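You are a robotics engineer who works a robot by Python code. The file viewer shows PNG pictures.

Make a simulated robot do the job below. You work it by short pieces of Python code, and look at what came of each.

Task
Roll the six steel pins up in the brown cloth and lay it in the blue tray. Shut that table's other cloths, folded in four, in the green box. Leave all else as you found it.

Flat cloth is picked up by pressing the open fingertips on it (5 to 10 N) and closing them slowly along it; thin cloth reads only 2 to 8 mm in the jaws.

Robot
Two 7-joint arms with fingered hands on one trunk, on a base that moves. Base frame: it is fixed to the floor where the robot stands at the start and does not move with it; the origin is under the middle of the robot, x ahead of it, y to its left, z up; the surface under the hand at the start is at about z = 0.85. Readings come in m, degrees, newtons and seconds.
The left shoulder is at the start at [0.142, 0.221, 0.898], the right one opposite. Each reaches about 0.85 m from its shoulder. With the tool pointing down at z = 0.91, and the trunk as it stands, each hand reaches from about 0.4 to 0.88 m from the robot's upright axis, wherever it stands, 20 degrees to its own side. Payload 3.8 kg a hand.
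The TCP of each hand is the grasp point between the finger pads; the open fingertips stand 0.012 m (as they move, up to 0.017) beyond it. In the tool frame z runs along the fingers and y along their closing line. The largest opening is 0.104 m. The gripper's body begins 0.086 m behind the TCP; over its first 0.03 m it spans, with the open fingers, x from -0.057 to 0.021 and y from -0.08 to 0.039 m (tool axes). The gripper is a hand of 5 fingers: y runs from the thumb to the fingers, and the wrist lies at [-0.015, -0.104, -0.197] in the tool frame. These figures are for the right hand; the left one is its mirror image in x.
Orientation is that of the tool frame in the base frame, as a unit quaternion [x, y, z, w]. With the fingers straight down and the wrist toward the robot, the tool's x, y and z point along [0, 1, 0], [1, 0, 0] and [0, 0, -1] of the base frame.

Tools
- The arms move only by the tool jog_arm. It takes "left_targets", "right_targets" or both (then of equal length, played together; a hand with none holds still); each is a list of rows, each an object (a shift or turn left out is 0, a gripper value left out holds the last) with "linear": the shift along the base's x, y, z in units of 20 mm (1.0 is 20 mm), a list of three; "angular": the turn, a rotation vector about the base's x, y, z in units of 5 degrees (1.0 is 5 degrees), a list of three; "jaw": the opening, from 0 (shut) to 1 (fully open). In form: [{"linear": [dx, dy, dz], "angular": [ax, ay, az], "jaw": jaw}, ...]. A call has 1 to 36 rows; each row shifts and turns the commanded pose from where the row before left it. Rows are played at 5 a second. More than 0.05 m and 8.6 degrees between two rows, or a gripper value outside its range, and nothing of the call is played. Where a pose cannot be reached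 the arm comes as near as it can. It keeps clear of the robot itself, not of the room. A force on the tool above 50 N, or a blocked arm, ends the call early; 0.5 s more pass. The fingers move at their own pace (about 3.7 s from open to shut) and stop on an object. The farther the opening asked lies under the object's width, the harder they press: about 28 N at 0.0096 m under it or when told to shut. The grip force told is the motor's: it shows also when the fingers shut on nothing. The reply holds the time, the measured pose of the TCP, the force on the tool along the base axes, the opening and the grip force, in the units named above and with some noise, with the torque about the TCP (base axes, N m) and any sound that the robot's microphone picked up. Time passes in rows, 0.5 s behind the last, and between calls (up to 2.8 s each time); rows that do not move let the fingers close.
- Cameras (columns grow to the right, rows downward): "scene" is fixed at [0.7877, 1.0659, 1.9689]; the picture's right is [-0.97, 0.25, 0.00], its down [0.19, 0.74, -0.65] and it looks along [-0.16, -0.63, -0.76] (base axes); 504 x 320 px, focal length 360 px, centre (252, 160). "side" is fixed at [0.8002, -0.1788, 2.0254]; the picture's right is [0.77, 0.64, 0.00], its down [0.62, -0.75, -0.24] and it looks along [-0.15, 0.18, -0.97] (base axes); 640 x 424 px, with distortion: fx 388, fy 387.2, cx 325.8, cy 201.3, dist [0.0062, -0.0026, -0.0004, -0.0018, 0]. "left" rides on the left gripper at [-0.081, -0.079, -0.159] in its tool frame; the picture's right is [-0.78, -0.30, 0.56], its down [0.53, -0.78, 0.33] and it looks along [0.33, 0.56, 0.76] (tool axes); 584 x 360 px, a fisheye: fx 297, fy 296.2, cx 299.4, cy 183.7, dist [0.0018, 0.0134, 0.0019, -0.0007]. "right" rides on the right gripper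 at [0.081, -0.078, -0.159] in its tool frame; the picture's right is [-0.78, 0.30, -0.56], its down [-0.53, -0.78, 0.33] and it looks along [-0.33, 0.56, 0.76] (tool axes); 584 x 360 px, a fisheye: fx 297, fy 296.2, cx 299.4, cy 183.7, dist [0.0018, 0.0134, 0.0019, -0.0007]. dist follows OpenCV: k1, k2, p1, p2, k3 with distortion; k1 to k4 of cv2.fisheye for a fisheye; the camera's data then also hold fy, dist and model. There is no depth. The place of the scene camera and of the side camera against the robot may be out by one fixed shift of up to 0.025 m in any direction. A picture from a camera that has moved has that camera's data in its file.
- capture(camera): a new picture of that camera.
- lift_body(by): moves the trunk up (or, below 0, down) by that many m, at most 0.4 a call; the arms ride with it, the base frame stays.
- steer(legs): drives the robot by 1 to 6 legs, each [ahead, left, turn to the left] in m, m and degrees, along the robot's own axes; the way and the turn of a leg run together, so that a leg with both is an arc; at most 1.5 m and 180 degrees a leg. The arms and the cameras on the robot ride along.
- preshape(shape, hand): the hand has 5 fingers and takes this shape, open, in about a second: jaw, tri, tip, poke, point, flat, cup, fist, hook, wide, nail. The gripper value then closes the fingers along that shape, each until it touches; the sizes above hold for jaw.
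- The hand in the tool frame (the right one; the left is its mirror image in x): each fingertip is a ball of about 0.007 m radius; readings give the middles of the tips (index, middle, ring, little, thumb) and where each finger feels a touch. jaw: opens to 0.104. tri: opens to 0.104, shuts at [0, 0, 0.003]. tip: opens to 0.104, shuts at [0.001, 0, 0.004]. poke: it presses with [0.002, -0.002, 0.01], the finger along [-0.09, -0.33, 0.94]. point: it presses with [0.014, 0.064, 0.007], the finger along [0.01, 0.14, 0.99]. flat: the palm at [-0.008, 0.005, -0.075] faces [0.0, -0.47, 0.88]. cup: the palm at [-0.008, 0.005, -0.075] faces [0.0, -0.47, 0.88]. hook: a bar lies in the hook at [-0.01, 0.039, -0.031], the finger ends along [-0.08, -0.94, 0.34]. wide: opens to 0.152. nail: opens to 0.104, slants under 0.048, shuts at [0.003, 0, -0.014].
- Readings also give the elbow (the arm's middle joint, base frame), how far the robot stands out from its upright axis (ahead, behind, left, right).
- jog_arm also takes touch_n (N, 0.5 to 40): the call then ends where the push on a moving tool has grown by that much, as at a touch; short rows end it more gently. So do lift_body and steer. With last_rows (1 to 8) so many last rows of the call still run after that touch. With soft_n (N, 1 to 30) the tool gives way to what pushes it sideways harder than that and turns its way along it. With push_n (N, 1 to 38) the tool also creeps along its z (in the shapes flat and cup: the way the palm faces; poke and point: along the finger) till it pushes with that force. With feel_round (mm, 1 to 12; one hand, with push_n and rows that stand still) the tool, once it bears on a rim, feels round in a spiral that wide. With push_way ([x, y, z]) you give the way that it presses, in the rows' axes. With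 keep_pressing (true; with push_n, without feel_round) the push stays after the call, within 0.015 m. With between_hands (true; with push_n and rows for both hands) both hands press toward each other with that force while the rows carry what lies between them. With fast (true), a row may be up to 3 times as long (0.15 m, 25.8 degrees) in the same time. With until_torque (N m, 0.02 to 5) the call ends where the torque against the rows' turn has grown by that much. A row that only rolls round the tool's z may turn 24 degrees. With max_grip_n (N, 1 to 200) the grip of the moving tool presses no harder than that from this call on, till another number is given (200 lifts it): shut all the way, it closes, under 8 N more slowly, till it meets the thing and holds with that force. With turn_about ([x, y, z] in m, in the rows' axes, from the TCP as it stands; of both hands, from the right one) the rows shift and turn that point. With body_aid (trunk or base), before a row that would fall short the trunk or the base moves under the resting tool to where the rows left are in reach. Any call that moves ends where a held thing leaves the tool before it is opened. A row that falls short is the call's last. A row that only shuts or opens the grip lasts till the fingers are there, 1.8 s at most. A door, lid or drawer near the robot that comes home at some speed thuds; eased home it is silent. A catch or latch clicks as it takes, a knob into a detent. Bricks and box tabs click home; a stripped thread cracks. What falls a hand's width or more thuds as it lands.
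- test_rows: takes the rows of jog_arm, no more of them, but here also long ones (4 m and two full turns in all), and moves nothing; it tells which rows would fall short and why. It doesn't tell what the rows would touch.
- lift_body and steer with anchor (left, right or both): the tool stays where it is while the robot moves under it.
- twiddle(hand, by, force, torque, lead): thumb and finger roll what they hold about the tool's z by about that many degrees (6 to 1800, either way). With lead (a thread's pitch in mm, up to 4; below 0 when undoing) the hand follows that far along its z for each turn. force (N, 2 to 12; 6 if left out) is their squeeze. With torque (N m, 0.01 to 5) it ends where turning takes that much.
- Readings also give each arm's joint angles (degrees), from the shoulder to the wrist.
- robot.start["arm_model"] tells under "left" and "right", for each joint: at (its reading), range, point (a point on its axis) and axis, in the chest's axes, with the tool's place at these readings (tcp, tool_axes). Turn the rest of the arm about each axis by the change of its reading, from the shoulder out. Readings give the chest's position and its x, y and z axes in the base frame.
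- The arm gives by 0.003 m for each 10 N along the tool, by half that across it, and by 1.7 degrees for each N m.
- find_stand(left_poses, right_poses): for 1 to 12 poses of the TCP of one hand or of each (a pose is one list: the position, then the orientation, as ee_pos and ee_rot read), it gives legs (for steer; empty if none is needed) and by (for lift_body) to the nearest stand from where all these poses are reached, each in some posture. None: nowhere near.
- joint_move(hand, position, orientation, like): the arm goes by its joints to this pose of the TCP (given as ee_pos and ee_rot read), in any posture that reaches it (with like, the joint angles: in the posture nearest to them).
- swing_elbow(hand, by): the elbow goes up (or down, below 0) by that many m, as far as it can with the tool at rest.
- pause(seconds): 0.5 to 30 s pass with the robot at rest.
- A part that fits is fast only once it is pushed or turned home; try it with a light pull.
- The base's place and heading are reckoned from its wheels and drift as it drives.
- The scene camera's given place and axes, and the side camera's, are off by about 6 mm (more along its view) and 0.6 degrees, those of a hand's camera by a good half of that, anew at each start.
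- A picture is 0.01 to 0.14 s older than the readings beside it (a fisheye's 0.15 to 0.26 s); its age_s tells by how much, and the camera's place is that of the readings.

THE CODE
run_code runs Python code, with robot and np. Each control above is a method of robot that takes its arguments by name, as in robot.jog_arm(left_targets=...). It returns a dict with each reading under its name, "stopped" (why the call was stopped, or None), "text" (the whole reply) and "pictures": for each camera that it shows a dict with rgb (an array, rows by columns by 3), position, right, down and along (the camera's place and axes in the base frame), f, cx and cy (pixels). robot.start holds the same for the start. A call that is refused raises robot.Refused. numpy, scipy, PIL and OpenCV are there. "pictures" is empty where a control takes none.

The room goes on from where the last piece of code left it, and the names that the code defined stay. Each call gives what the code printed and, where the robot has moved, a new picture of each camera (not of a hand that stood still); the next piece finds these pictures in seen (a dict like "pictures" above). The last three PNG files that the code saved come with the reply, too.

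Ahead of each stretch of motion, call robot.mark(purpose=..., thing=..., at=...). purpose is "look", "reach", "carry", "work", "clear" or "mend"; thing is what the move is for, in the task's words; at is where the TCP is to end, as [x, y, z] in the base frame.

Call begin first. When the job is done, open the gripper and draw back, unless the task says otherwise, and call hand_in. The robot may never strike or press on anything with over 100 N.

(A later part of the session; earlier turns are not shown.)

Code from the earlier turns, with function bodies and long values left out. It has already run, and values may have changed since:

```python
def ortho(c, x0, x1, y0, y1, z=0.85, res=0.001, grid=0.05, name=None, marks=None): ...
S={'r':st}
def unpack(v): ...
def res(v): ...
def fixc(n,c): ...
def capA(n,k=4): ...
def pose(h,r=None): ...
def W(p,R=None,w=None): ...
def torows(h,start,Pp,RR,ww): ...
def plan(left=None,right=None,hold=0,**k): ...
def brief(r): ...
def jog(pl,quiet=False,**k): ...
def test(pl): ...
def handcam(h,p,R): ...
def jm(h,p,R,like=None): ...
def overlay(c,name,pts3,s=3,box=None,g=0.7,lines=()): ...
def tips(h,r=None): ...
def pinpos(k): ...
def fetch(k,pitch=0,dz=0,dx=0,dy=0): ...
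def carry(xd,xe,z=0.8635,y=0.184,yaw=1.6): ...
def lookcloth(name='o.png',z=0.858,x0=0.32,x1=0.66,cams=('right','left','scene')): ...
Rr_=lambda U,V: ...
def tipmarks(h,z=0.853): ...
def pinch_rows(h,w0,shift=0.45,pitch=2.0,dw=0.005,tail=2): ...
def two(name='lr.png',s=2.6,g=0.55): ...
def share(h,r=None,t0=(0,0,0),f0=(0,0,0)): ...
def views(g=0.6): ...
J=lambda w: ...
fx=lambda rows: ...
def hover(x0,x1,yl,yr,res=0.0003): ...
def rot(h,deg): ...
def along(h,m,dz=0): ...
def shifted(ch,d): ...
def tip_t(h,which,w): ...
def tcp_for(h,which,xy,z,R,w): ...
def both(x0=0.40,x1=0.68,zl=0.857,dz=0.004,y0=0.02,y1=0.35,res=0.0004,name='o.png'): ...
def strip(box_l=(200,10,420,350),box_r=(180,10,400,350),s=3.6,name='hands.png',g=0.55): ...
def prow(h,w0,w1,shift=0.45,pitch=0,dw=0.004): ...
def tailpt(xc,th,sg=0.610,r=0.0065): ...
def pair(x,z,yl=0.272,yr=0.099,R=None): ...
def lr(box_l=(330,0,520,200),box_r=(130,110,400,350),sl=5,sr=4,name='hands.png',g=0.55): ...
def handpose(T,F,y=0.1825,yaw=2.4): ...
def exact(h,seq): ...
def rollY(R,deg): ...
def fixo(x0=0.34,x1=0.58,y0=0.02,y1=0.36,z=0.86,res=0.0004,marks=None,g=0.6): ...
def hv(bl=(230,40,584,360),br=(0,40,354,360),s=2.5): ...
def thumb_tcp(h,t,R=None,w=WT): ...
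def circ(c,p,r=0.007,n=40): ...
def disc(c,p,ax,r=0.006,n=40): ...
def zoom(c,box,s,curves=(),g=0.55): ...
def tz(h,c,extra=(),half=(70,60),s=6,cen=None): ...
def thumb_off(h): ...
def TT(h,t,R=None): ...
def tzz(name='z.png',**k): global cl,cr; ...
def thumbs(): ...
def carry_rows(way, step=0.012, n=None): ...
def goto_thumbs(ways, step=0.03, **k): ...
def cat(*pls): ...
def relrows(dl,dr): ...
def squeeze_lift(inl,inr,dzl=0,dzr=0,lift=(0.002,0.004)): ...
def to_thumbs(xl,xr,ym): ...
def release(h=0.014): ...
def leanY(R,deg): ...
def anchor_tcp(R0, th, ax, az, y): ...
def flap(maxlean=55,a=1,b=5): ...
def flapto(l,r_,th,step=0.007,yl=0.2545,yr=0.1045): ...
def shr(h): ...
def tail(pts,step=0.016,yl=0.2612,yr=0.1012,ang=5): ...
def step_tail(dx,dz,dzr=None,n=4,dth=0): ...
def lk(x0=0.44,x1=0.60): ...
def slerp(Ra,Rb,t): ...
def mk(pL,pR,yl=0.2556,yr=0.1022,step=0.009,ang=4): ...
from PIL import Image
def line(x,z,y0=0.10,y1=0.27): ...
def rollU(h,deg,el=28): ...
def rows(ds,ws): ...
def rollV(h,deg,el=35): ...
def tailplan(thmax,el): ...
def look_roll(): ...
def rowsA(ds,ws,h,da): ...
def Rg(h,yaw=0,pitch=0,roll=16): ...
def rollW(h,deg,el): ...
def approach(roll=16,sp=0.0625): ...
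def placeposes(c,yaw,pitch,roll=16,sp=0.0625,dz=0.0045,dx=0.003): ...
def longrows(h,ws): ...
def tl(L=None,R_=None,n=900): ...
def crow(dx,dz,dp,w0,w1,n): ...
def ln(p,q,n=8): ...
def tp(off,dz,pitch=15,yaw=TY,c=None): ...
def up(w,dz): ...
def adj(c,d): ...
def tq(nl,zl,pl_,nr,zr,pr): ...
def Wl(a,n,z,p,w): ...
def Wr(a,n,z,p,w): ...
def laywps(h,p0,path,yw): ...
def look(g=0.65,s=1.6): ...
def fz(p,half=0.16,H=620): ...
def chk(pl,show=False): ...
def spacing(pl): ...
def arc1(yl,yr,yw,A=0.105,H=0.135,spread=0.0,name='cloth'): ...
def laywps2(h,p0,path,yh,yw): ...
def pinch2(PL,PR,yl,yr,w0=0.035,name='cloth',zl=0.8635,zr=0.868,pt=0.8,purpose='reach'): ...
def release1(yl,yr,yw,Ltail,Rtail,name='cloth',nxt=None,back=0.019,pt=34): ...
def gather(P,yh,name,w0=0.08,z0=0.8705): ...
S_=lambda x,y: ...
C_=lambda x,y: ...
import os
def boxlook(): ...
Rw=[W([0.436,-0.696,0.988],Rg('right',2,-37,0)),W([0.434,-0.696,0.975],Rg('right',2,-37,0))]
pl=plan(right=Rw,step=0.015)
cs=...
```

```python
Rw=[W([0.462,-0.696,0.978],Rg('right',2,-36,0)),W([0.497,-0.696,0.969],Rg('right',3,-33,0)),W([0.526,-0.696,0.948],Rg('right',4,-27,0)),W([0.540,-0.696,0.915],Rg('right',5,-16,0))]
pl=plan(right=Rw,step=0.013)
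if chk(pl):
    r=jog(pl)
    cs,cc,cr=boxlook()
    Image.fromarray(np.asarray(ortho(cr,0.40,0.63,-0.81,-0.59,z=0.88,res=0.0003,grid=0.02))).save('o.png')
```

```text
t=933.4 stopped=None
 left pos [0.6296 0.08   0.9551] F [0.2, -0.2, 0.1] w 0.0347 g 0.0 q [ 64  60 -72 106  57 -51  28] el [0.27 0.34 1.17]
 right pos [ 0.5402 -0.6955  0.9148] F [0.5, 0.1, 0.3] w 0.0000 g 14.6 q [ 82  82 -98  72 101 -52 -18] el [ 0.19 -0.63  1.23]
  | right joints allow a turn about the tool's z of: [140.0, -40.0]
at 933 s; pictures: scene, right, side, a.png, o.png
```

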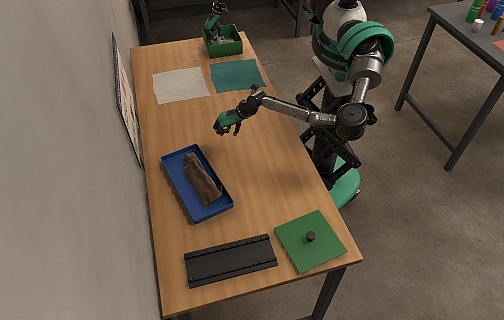

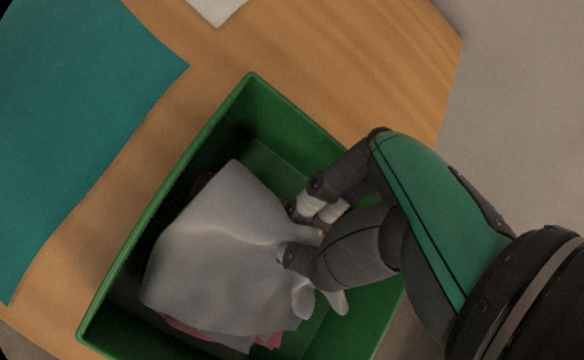

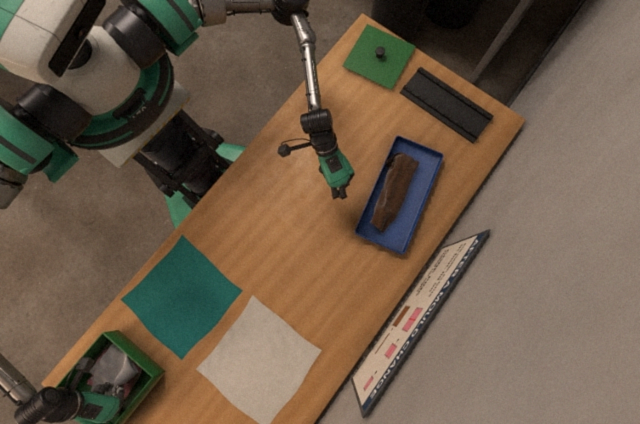

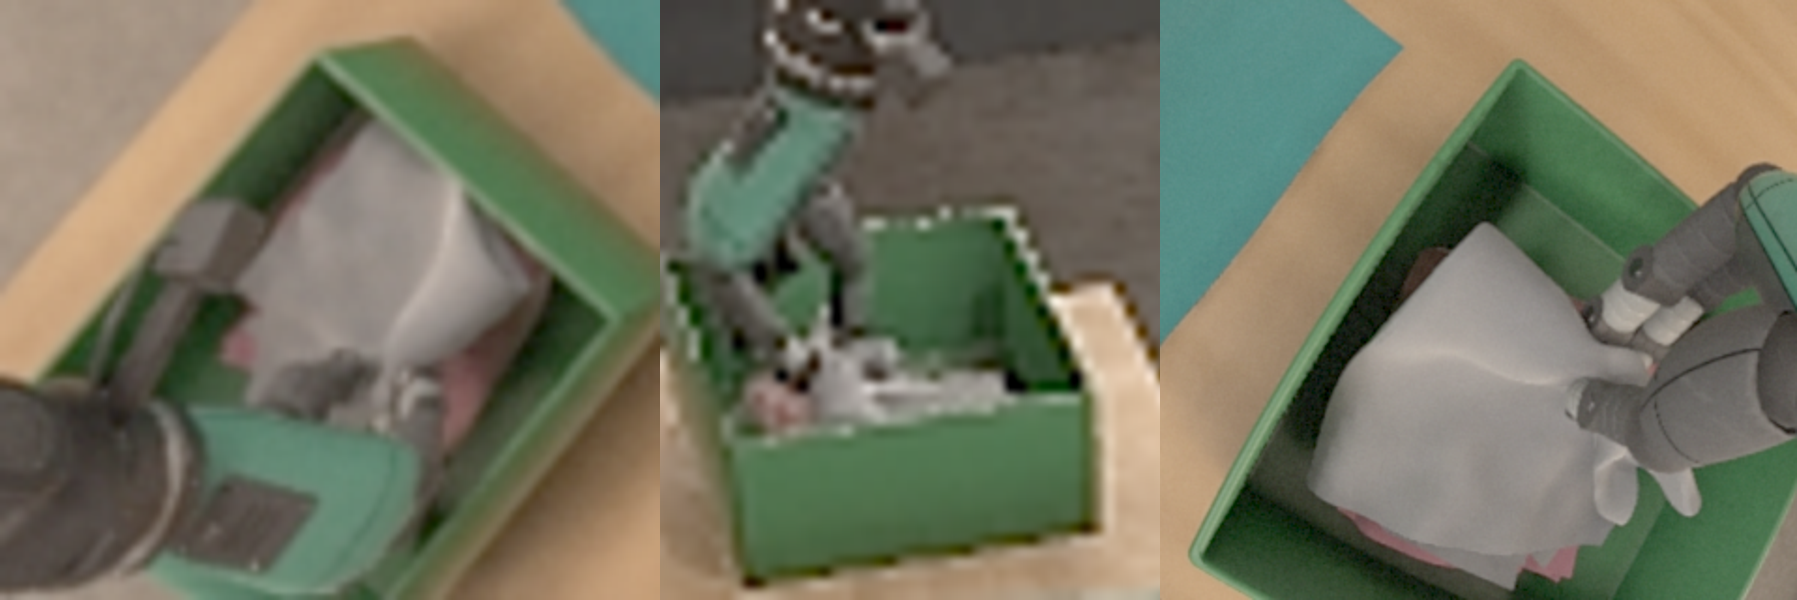

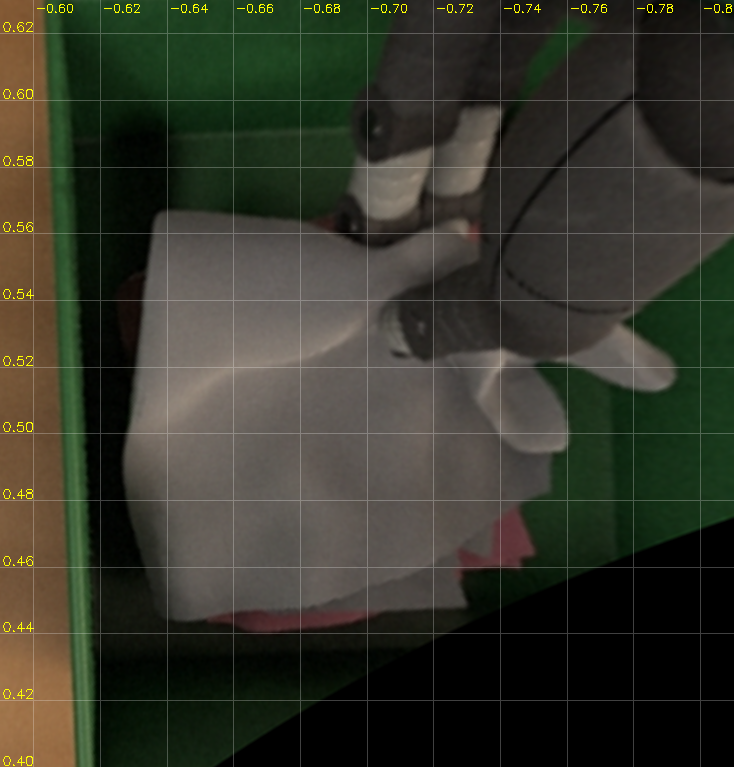

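```python
robot.mark(purpose='clear',thing='grey cloth',at=[0.56,-0.695,0.975])
pl=plan(right=[W([0.537,-0.696,0.906],Rg('right',5,-8,0),0.028)],step=0.012,hold=3)
r=jog(pl,quiet=True)
cr0=capA('right',2)
pl=plan(right=[W([0.548,-0.696,0.908],Rg('right',4,14,0),0.028),W([0.555,-0.696,0.935],Rg('right',3,20,0),0.028),W([0.54,-0.685,0.99],Rg('right',2,4,0),0.035)],step=0.015)
if chk(pl):
    r=jog(pl,touch_n=6)
cs,cc,cr=boxlook()
Image.fromarray(np.hstack([np.asarray(ortho(cr0,0.40,0.63,-0.81,-0.59,z=0.88,res=0.0003,grid=0.02)),np.asarray(ortho(cr,0.40,0.63,-0.81,-0.59,z=0.88,res=0.0003,grid=0.02))])).save('o.png')
```

```text
t=939.5 stopped=None
 left pos [0.6296 0.08   0.9552] F [0.4, -0.2, 0.3] w 0.0347 g 0.0 q [ 64  60 -72 106  57 -51  28] el [0.27 0.34 1.17]
 right pos [ 0.5402 -0.6853  0.99  ] F [0.8, -0.1, -0.1] w 0.0343 g 0.0 q [ 67  99 -78  92 104 -36 -16] el [ 0.11 -0.64  1.26]
  | right joints allow a turn about the tool's z of: [200.0, -90.0]
at 940 s; pictures: scene, right, side, a.png, o.png
```

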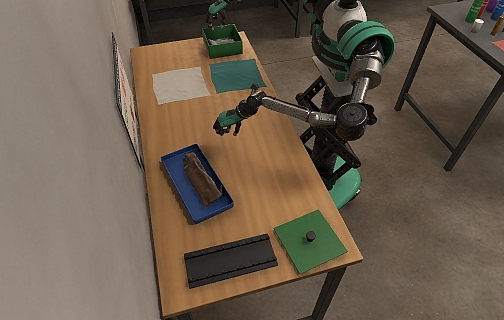

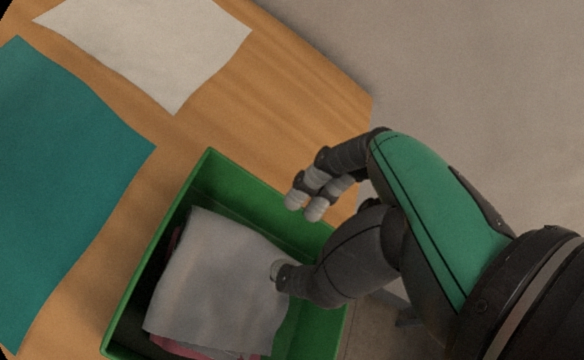

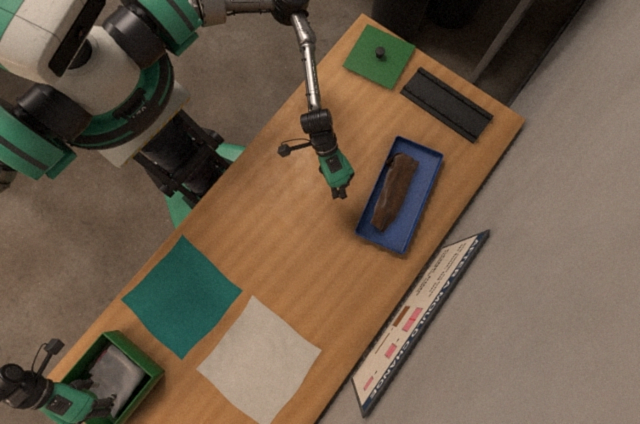

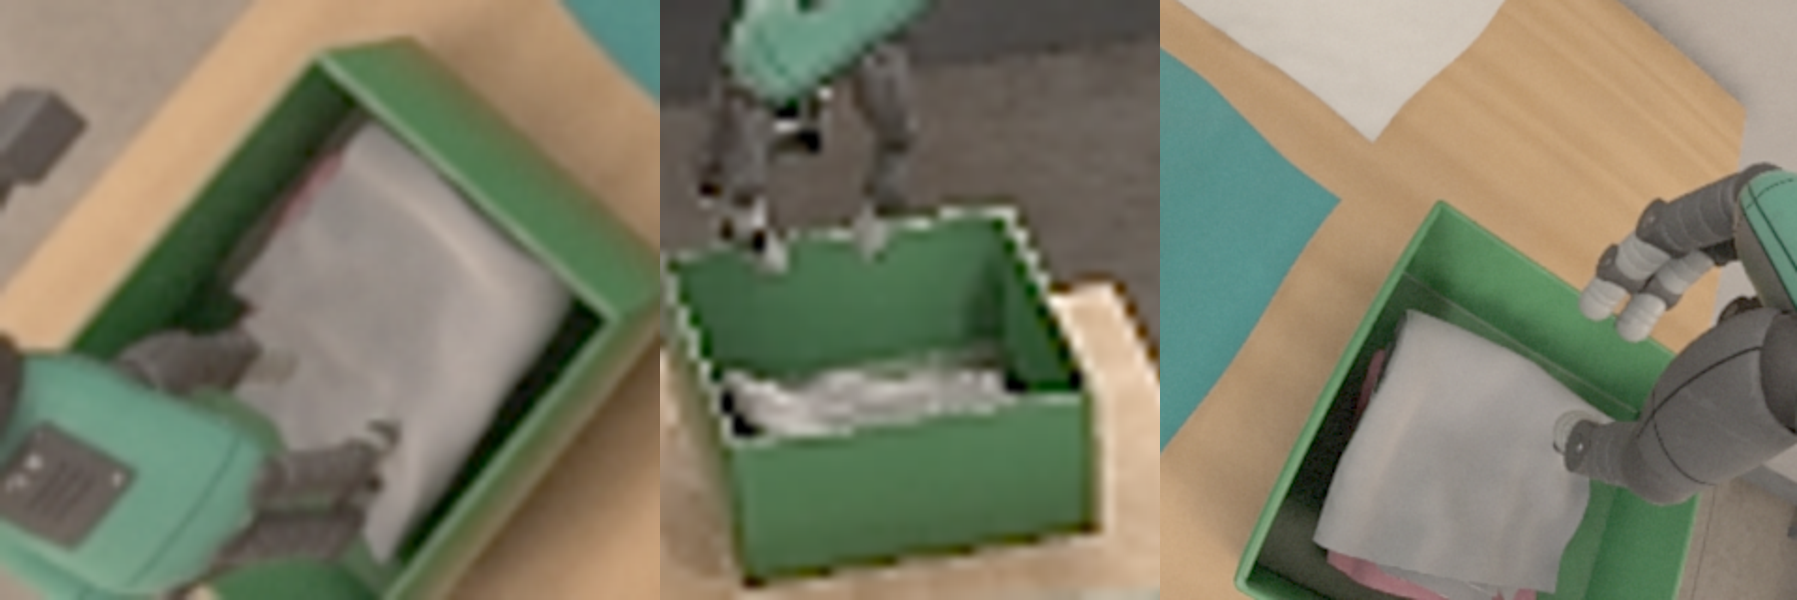

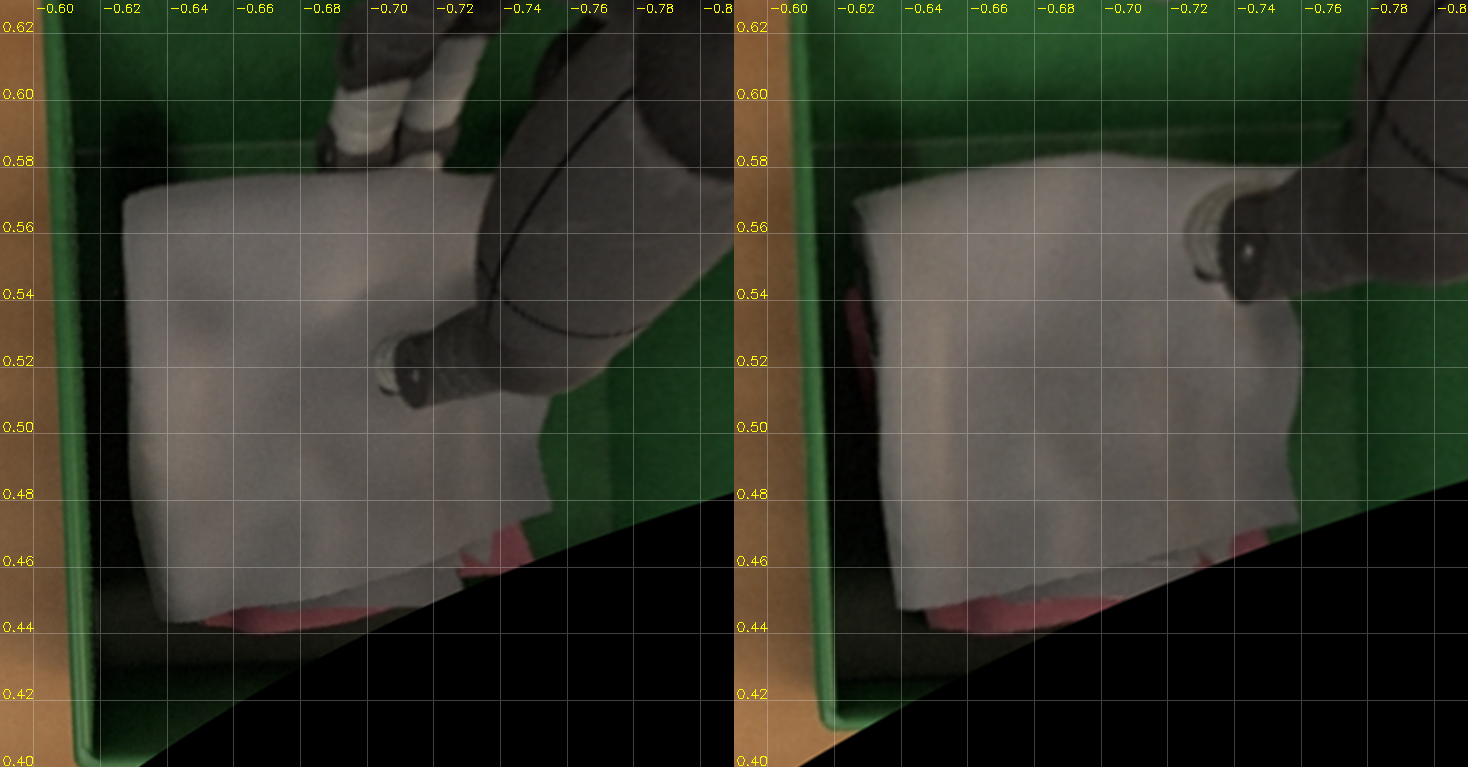

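```python
robot.mark(purpose='reach',thing='teal cloth',at=[0.49,-0.54,0.91])
r=robot.steer(legs=[[0.008,-0.312,0]],anchor='right'); S['r']=r
brief(r); print(r['robot x, y, heading'])
cl,cr=look()
```

```text
t=946.3 stopped=None
 left pos [ 0.6383 -0.2291  0.9554] F [0.2, 0.0, 0.2] w 0.0347 g 0.2 q [ 64  60 -72 106  57 -51  28] el [0.28 0.03 1.17]
 right pos [ 0.5427 -0.6829  0.9899] F [0.4, 0.0, 0.2] w 0.0343 g 0.0 q [ 65  82 -75 133  44 -59  61] el [ 0.2  -0.94  1.22]
[0.1101, -0.4303, 0.7]
at 946 s; pictures: scene, left, side, hands.png
```

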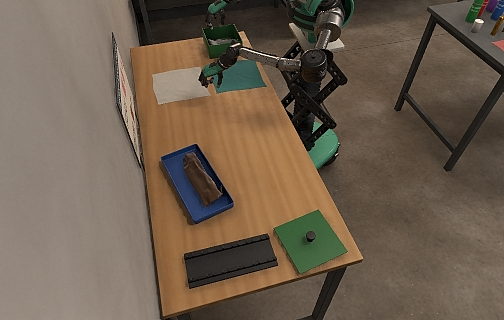

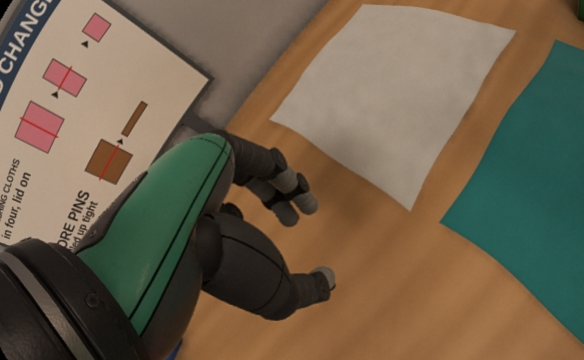

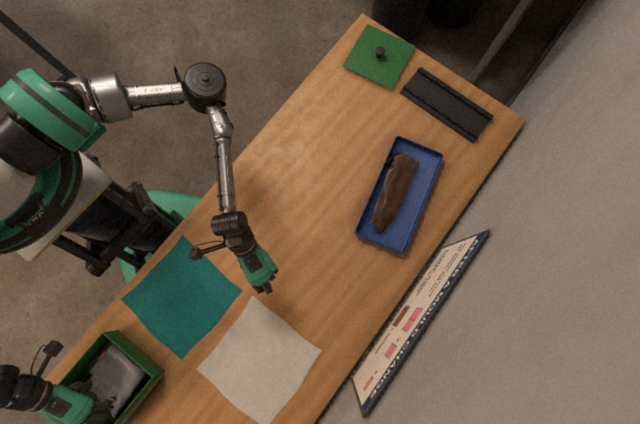

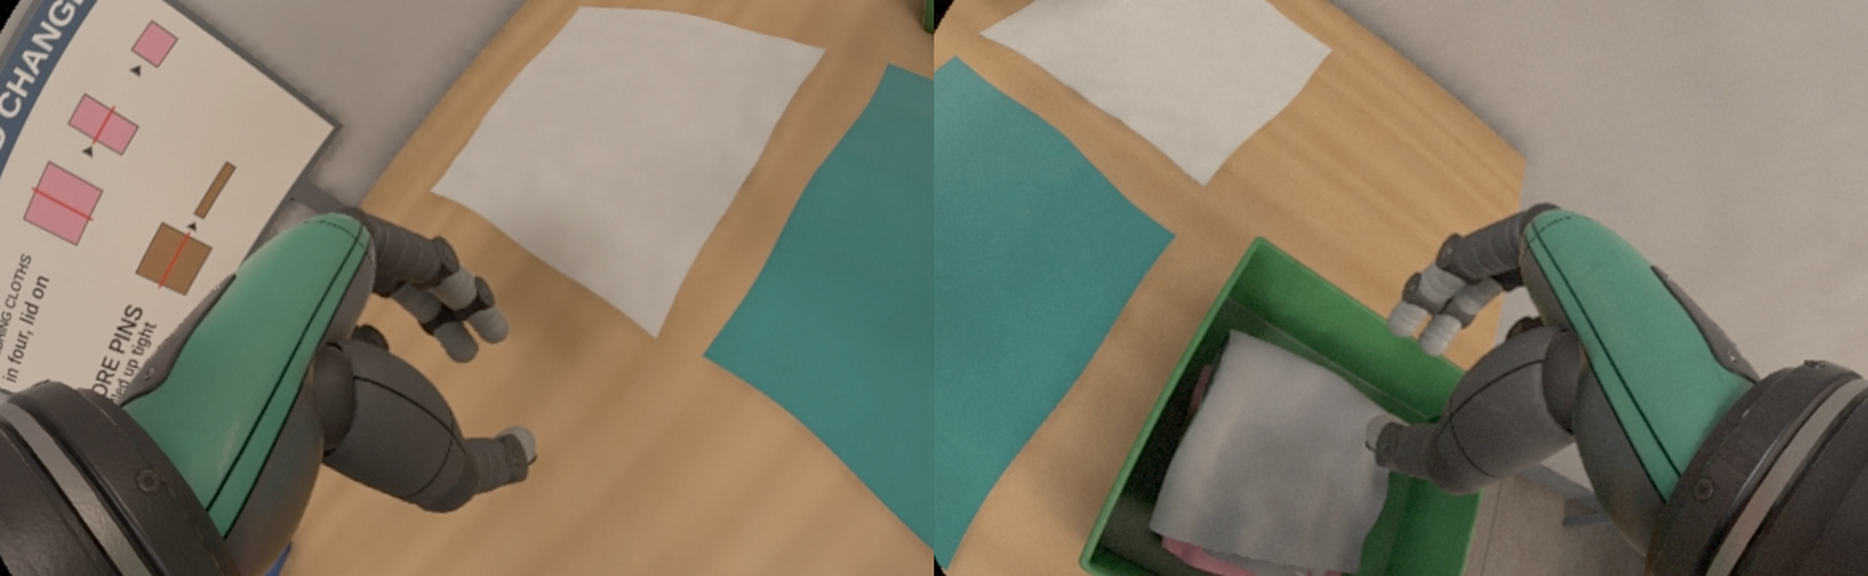

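```python
cs_,cn=fixo(0.32,0.95,-0.66,-0.24,z=0.853,res=0.0006)
print(pose('left')[0],pose('right')[0])
cl,cr=look()
print(S['r']['text'])
```

```text
[ 0.6383 -0.2291  0.9554] [ 0.5427 -0.6829  0.9899]
time: 946.3
left_ee_pos: [0.6383, -0.2291, 0.9554]
left_ee_rot: [0.826, 0.564, 0.012, 0.014]
left_force: [0.2, 0.0, 0.2]
left_ft_torque: [0.02, 0.05, 0.0]
left_width: 0.0347
left_grasp_force: 0.2
left_shape: tri
left_fingertips: [[-0.0083, 0.0251, 0.0045], [0.01, 0.0251, 0.0041], [0.025, -0.0069, -0.0557], [0.0364, -0.0078, -0.0618], [0.0, -0.0263, 0.0025]]
left_joint angles: [63.8, 60.3, -71.5, 105.8, 57.1, -51.2, 28.2]
left_elbow: [0.2799, 0.0279, 1.1739]
right_ee_pos: [0.5427, -0.6829, 0.9899]
right_ee_rot: [0.689, 0.724, 0.025, 0.024]
right_force: [0.4, 0.0, 0.2]
right_ft_torque: [0.01, 0.12, -0.01]
right_width: 0.0343
right_grasp_force: 0.0
right_shape: tri
right_fingertips: [[0.009, 0.0238, 0.0046], [-0.0096, 0.0252, 0.0039], [-0.025, -0.0068, -0.0554], [-0.0362, -0.009, -0.0611], [-0.0003, -0.0248, 0.0022]]
right_joint angles: [65.1, 82.3, -75.0, 133.4, 43.5, -59.1, 61.0]
right_elbow: [0.202, -0.9409, 1.2229]
trunk travel left (down, up): [-0.321, 0.136]
robot x, y, heading: [0.1101, -0.4303, 0.7]
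stands out: [0.6, 0.39, 0.53, 0.58]
chest position: [0.0933, -0.4363, 1.2497]
chest axes: [[0.9987, 0.0111, -0.0501], [-0.011, 0.9999, 0.0005], [0.0501, 0.0, 0.9987]]
at 946 s; pictures: fo.png, hands.png
```

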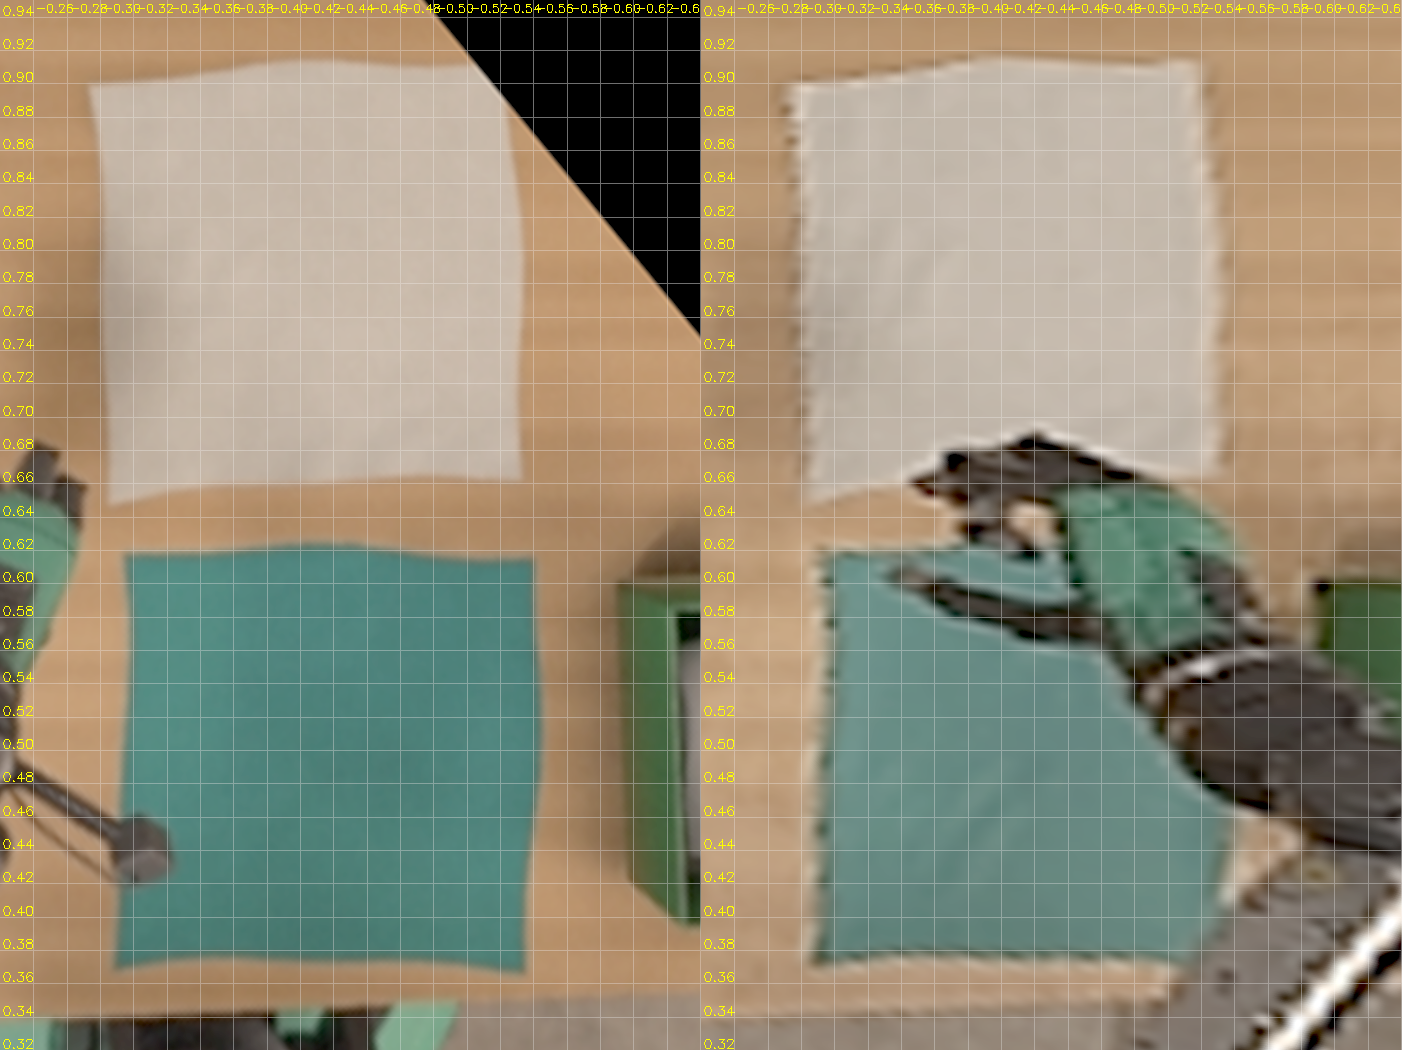

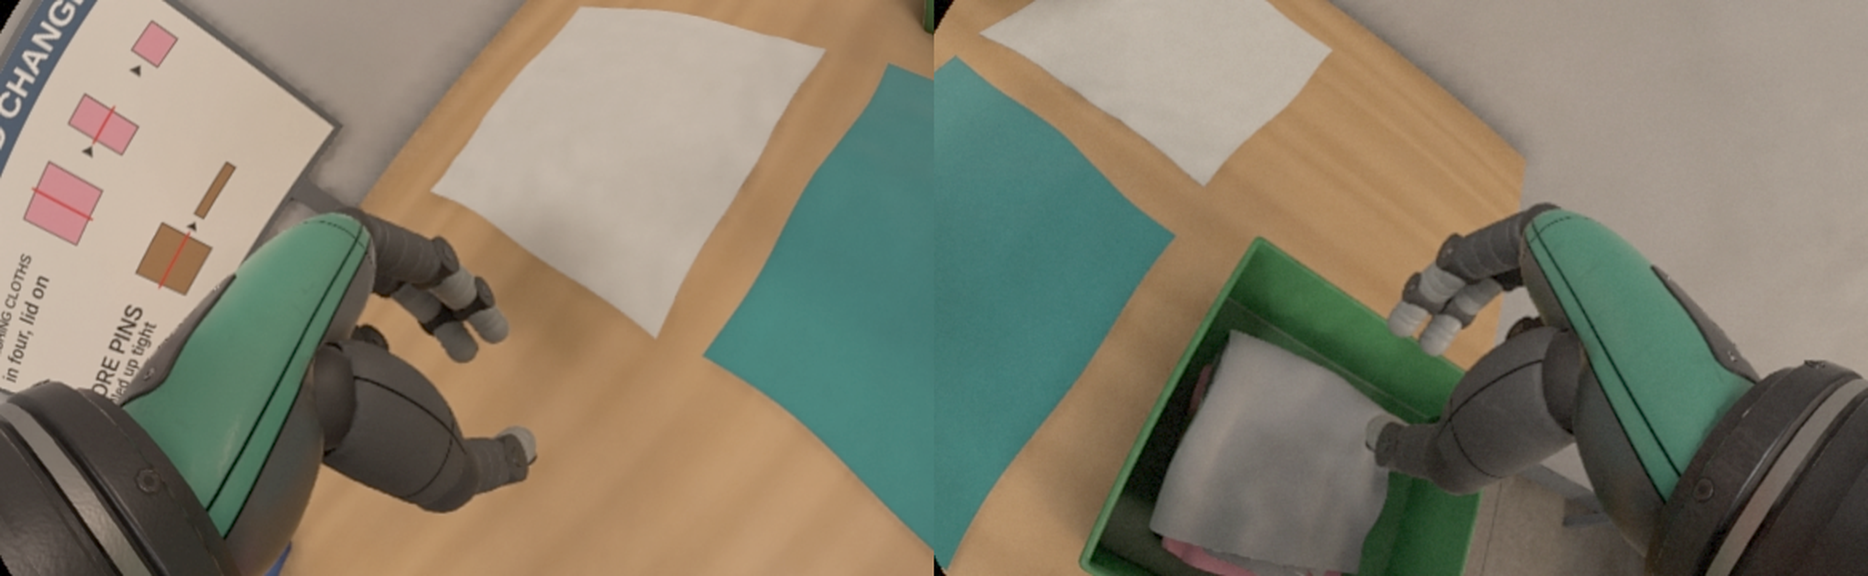

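```python
cl,cr=both(0.33,0.68,0.851,0.004,-0.66,-0.26,0.0005)
def segc(c,z,x0,x1,y0,y1,res=0.0005,col='teal'):
    im=ortho(c,x0,x1,y0,y1,z=z,res=res,grid=None).astype(float)
    if col=='teal': m=(im[...,1]-im[...,0])>10
    else: m=((im[...,0]-im[...,2])<40)&(im.sum(-1)>330)
    return m
for nm,c,z in (('L',cl,0.851),('R',cr,0.855),('side',cs_,0.853)):
    m=segc(c,z,0.33,0.66,-0.60,-0.28)
    xs=np.arange(0.66,0.33,-0.0005); ys=np.arange(-0.28,-0.60,-0.0005)
    print(nm)
    for x in (0.39,0.44,0.495,0.55,0.60):
        i=np.argmin(abs(xs-x)); k=np.where(m[i])[0]
        if len(k): print('  x',x,'y',round(ys[k[0]],4),round(ys[k[-1]],4))
    for y in (-0.325,-0.335,-0.38,-0.435,-0.49,-0.535,-0.545):
        j=np.argmin(abs(ys-y)); k=np.where(m[:,j])[0]
        if len(k): print('  y',y,'x',round(xs[k[-1]],4),round(xs[k[0]],4),'mid',round((xs[k[-1]]+xs[k[0]])/2,4))
```

```text
L
  x 0.495 y -0.3035 -0.3665
  x 0.55 y -0.3065 -0.4785
  x 0.6 y -0.3025 -0.5495
  y -0.325 x 0.464 0.6085 mid 0.5363
  y -0.335 x 0.472 0.6085 mid 0.5403
  y -0.38 x 0.5035 0.612 mid 0.5578
  y -0.435 x 0.5325 0.616 mid 0.5743
  y -0.49 x 0.5545 0.609 mid 0.5818
  y -0.535 x 0.569 0.6075 mid 0.5883
  y -0.545 x 0.5725 0.608 mid 0.5903
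R
  x 0.39 y -0.5235 -0.5475
  x 0.44 y -0.488 -0.551
  x 0.495 y -0.4355 -0.5565
  x 0.55 y -0.3665 -0.554
  x 0.6 y -0.3055 -0.5995
  y -0.325 x 0.5785 0.614 mid 0.5963
  y -0.335 x 0.572 0.614 mid 0.593
  y -0.38 x 0.5405 0.617 mid 0.5788
  y -0.435 x 0.4955 0.6205 mid 0.558
  y -0.49 x 0.4375 0.614 mid 0.5258
  y -0.535 x 0.3705 0.611 mid 0.4908
  y -0.545 x 0.362 0.6115 mid 0.4868
side
  x 0.39 y -0.311 -0.5535
  x 0.44 y -0.3415 -0.557
  x 0.495 y -0.3145 -0.5635
  x 0.55 y -0.3185 -0.562
  x 0.6 y -0.317 -0.5595
  y -0.325 x 0.3725 0.617 mid 0.4948
  y -0.335 x 0.374 0.617 mid 0.4955
  y -0.38 x 0.377 0.619 mid 0.498
  y -0.435 x 0.3355 0.623 mid 0.4793
  y -0.49 x 0.3305 0.6165 mid 0.4735
  y -0.535 x 0.3695 0.6135 mid 0.4915
  y -0.545 x 0.3685 0.614 mid 0.4913
at 946 s; pictures: o.png
```

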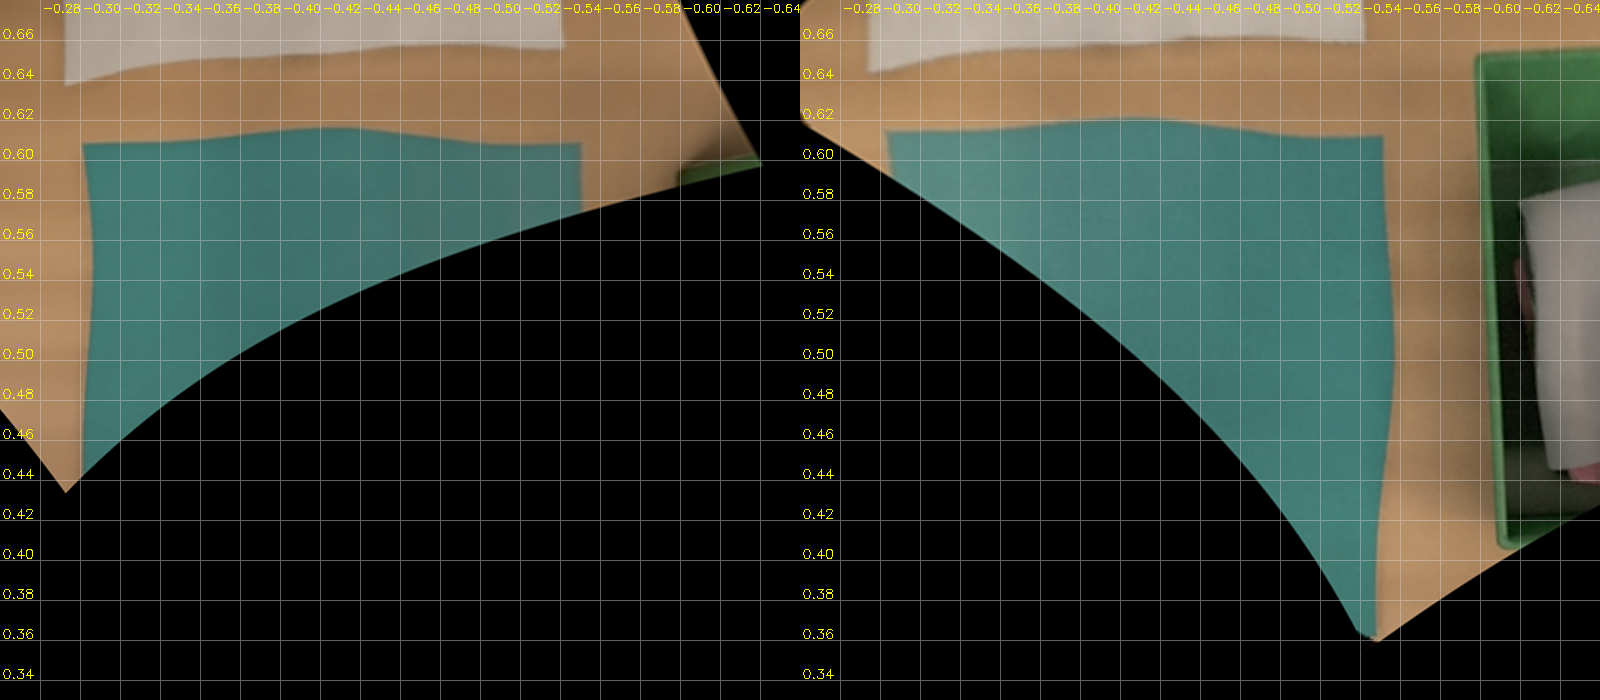

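```python
Lw=[W([0.56,-0.285,0.945],Rg('left',-10,1.2,0),0.055),W([0.495,-0.320,0.925],Rg('left',-2,1.2,0),0.055),W([0.486,-0.3245,0.900],Rg('left',-1,1.2,0),0.055)]
Rw=[W([0.515,-0.595,0.985],Rg('right',1,2,0),0.055),W([0.492,-0.540,0.955],Rg('right',-1,1.2,0),0.055),W([0.487,-0.5355,0.905],Rg('right',-1,1.2,0),0.055)]
pl=plan(left=Lw,right=Rw,step=0.035)
print(len(pl['left_targets'])); print(spacing(pl))
if chk(pl,True):
    robot.mark(purpose='reach',thing='teal cloth',at=[0.486,-0.3245,0.864])
    r=jog(pl)
    cl,cr=both(0.33,0.68,0.851,0.004,-0.66,-0.26,0.0005)
    look()
```

```text
8
[0.436 0.385 0.337 0.29  0.242 0.22  0.213 0.211]
every row is in reach
t=949.2 stopped=None
 left pos [ 0.4869 -0.3235  0.8996] F [-0.2, -0.2, 0.8] w 0.0531 g 0.1 q [ 50  54 -79 133  19 -80  79] el [0.28 0.01 1.12]
 right pos [ 0.4876 -0.535   0.9052] F [0.7, 0.4, 0.2] w 0.0525 g 0.2 q [ 57  52 -85 133  20 -83  85] el [ 0.3  -0.87  1.13]
  | left joints allow a turn about the tool's z of: [250.0, -90.0]
  | right joints allow a turn about the tool's z of: [80.0, -250.0]
at 949 s; pictures: scene, right, left, side, o.png, hands.png
```

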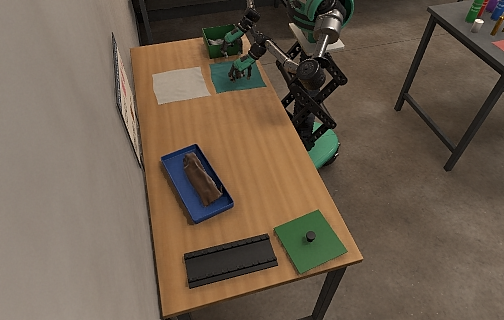

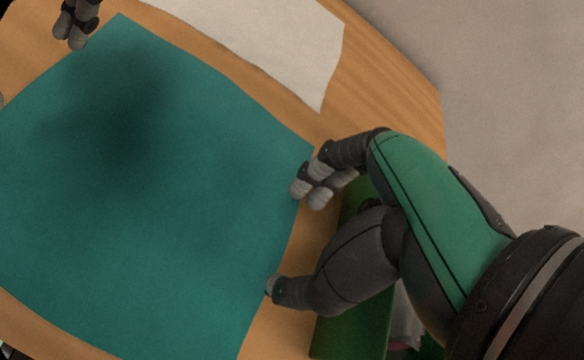

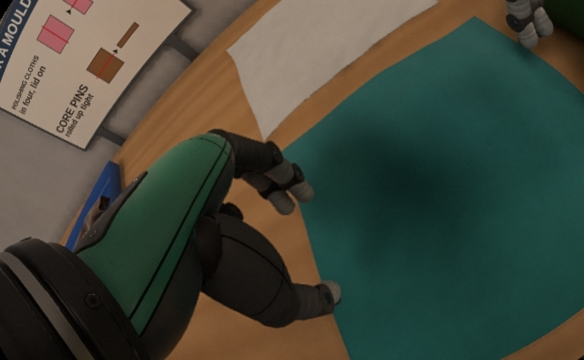

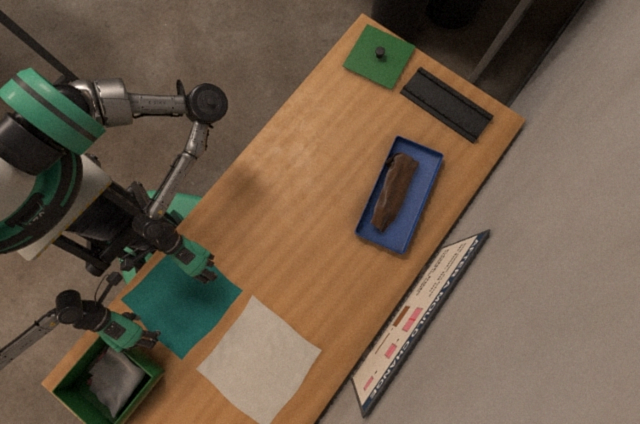

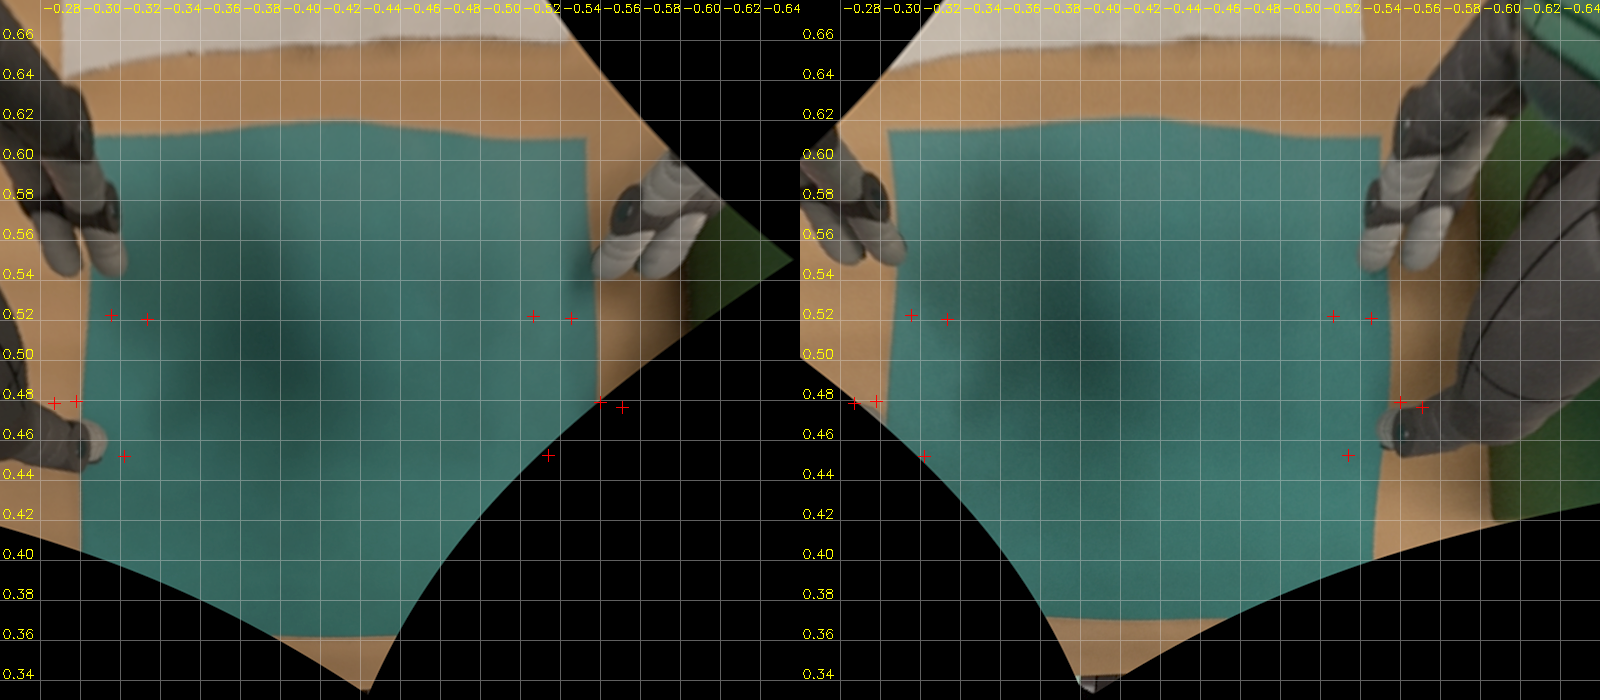

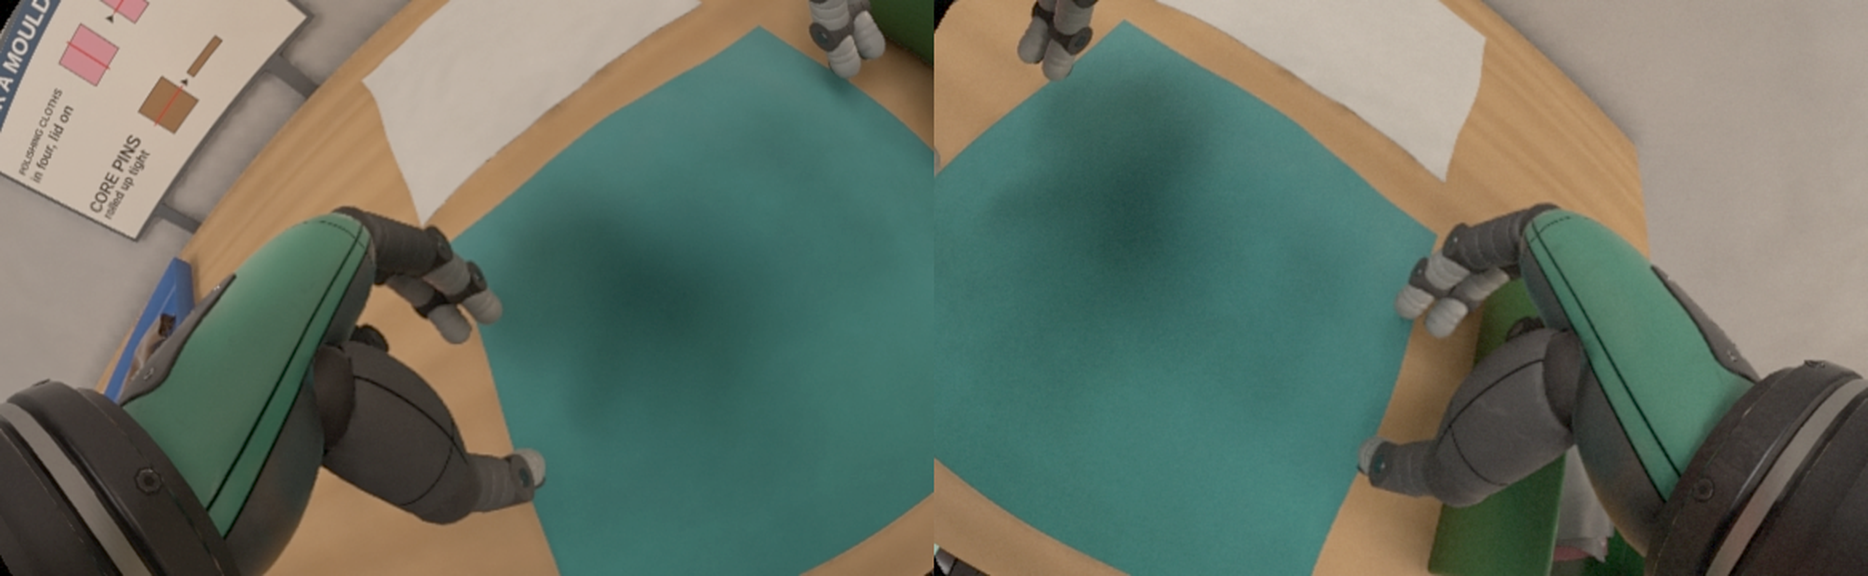

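```python
r=pinch2((0.485,-0.3245),(0.487,-0.5345),-1,-1,0.055,'teal cloth',pt=1.2,zl=0.864,zr=0.869)
print(tips('left'),tips('right'))
look(); fixo(0.33,0.68,-0.64,-0.26,z=0.856,res=0.0005)
```

```text
t=951.5 stopped=None
 left pos [ 0.4848 -0.325   0.8607] F [0.4, 0.5, 9.0] w 0.0541 g 0.1 q [ 47  52 -82 128  12 -76  80] el [0.27 0.   1.1 ]
 right pos [ 0.487  -0.5336  0.8645] F [0.8, 0.0, 11.5] w 0.0532 g 0.0 q [ 54  51 -89 128  15 -79  87] el [ 0.3  -0.86  1.12]
  | left_mean force: [0.31, -0.21, 6.14]
  | right_mean force: [0.71, 0.16, 6.59]
  | left joints allow a turn about the tool's z of: [250.0, -50.0]
  | right joints allow a turn about the tool's z of: [90.0, -250.0]
t=956.0 stopped=None
 left pos [ 0.4866 -0.3257  0.8612] F [0.3, -1.8, 4.2] w 0.0000 g 15.4 q [ 47  52 -81 128  13 -76  80] el [0.27 0.   1.1 ]
 right pos [ 0.4882 -0.5332  0.8642] F [0.7, 1.1, 5.3] w 0.0090 g 14.9 q [ 54  50 -88 128  15 -79  87] el [ 0.3  -0.86  1.12]
  | left_mean force: [0.12, -0.97, 4.76]
  | right_mean force: [0.91, 0.59, 5.29]
  | left joints allow a turn about the tool's z of: [240.0, -50.0]
  | right joints allow a turn about the tool's z of: [90.0, -250.0]
[[ 0.4882 -0.3348  0.8577]
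 [ 0.4884 -0.3161  0.8576]
 [ 0.4802 -0.302   0.9256]
 [ 0.479  -0.2906  0.9292]
 [ 0.4761 -0.3251  0.8565]] [[ 0.4979 -0.5249  0.8608]
 [ 0.4978 -0.5438  0.8607]
 [ 0.4827 -0.5577  0.9286]
 [ 0.4805 -0.5706  0.935 ]
 [ 0.4837 -0.5318  0.8646]]
at 956 s; pictures: scene, right, left, side, hands.png, fo.png
```

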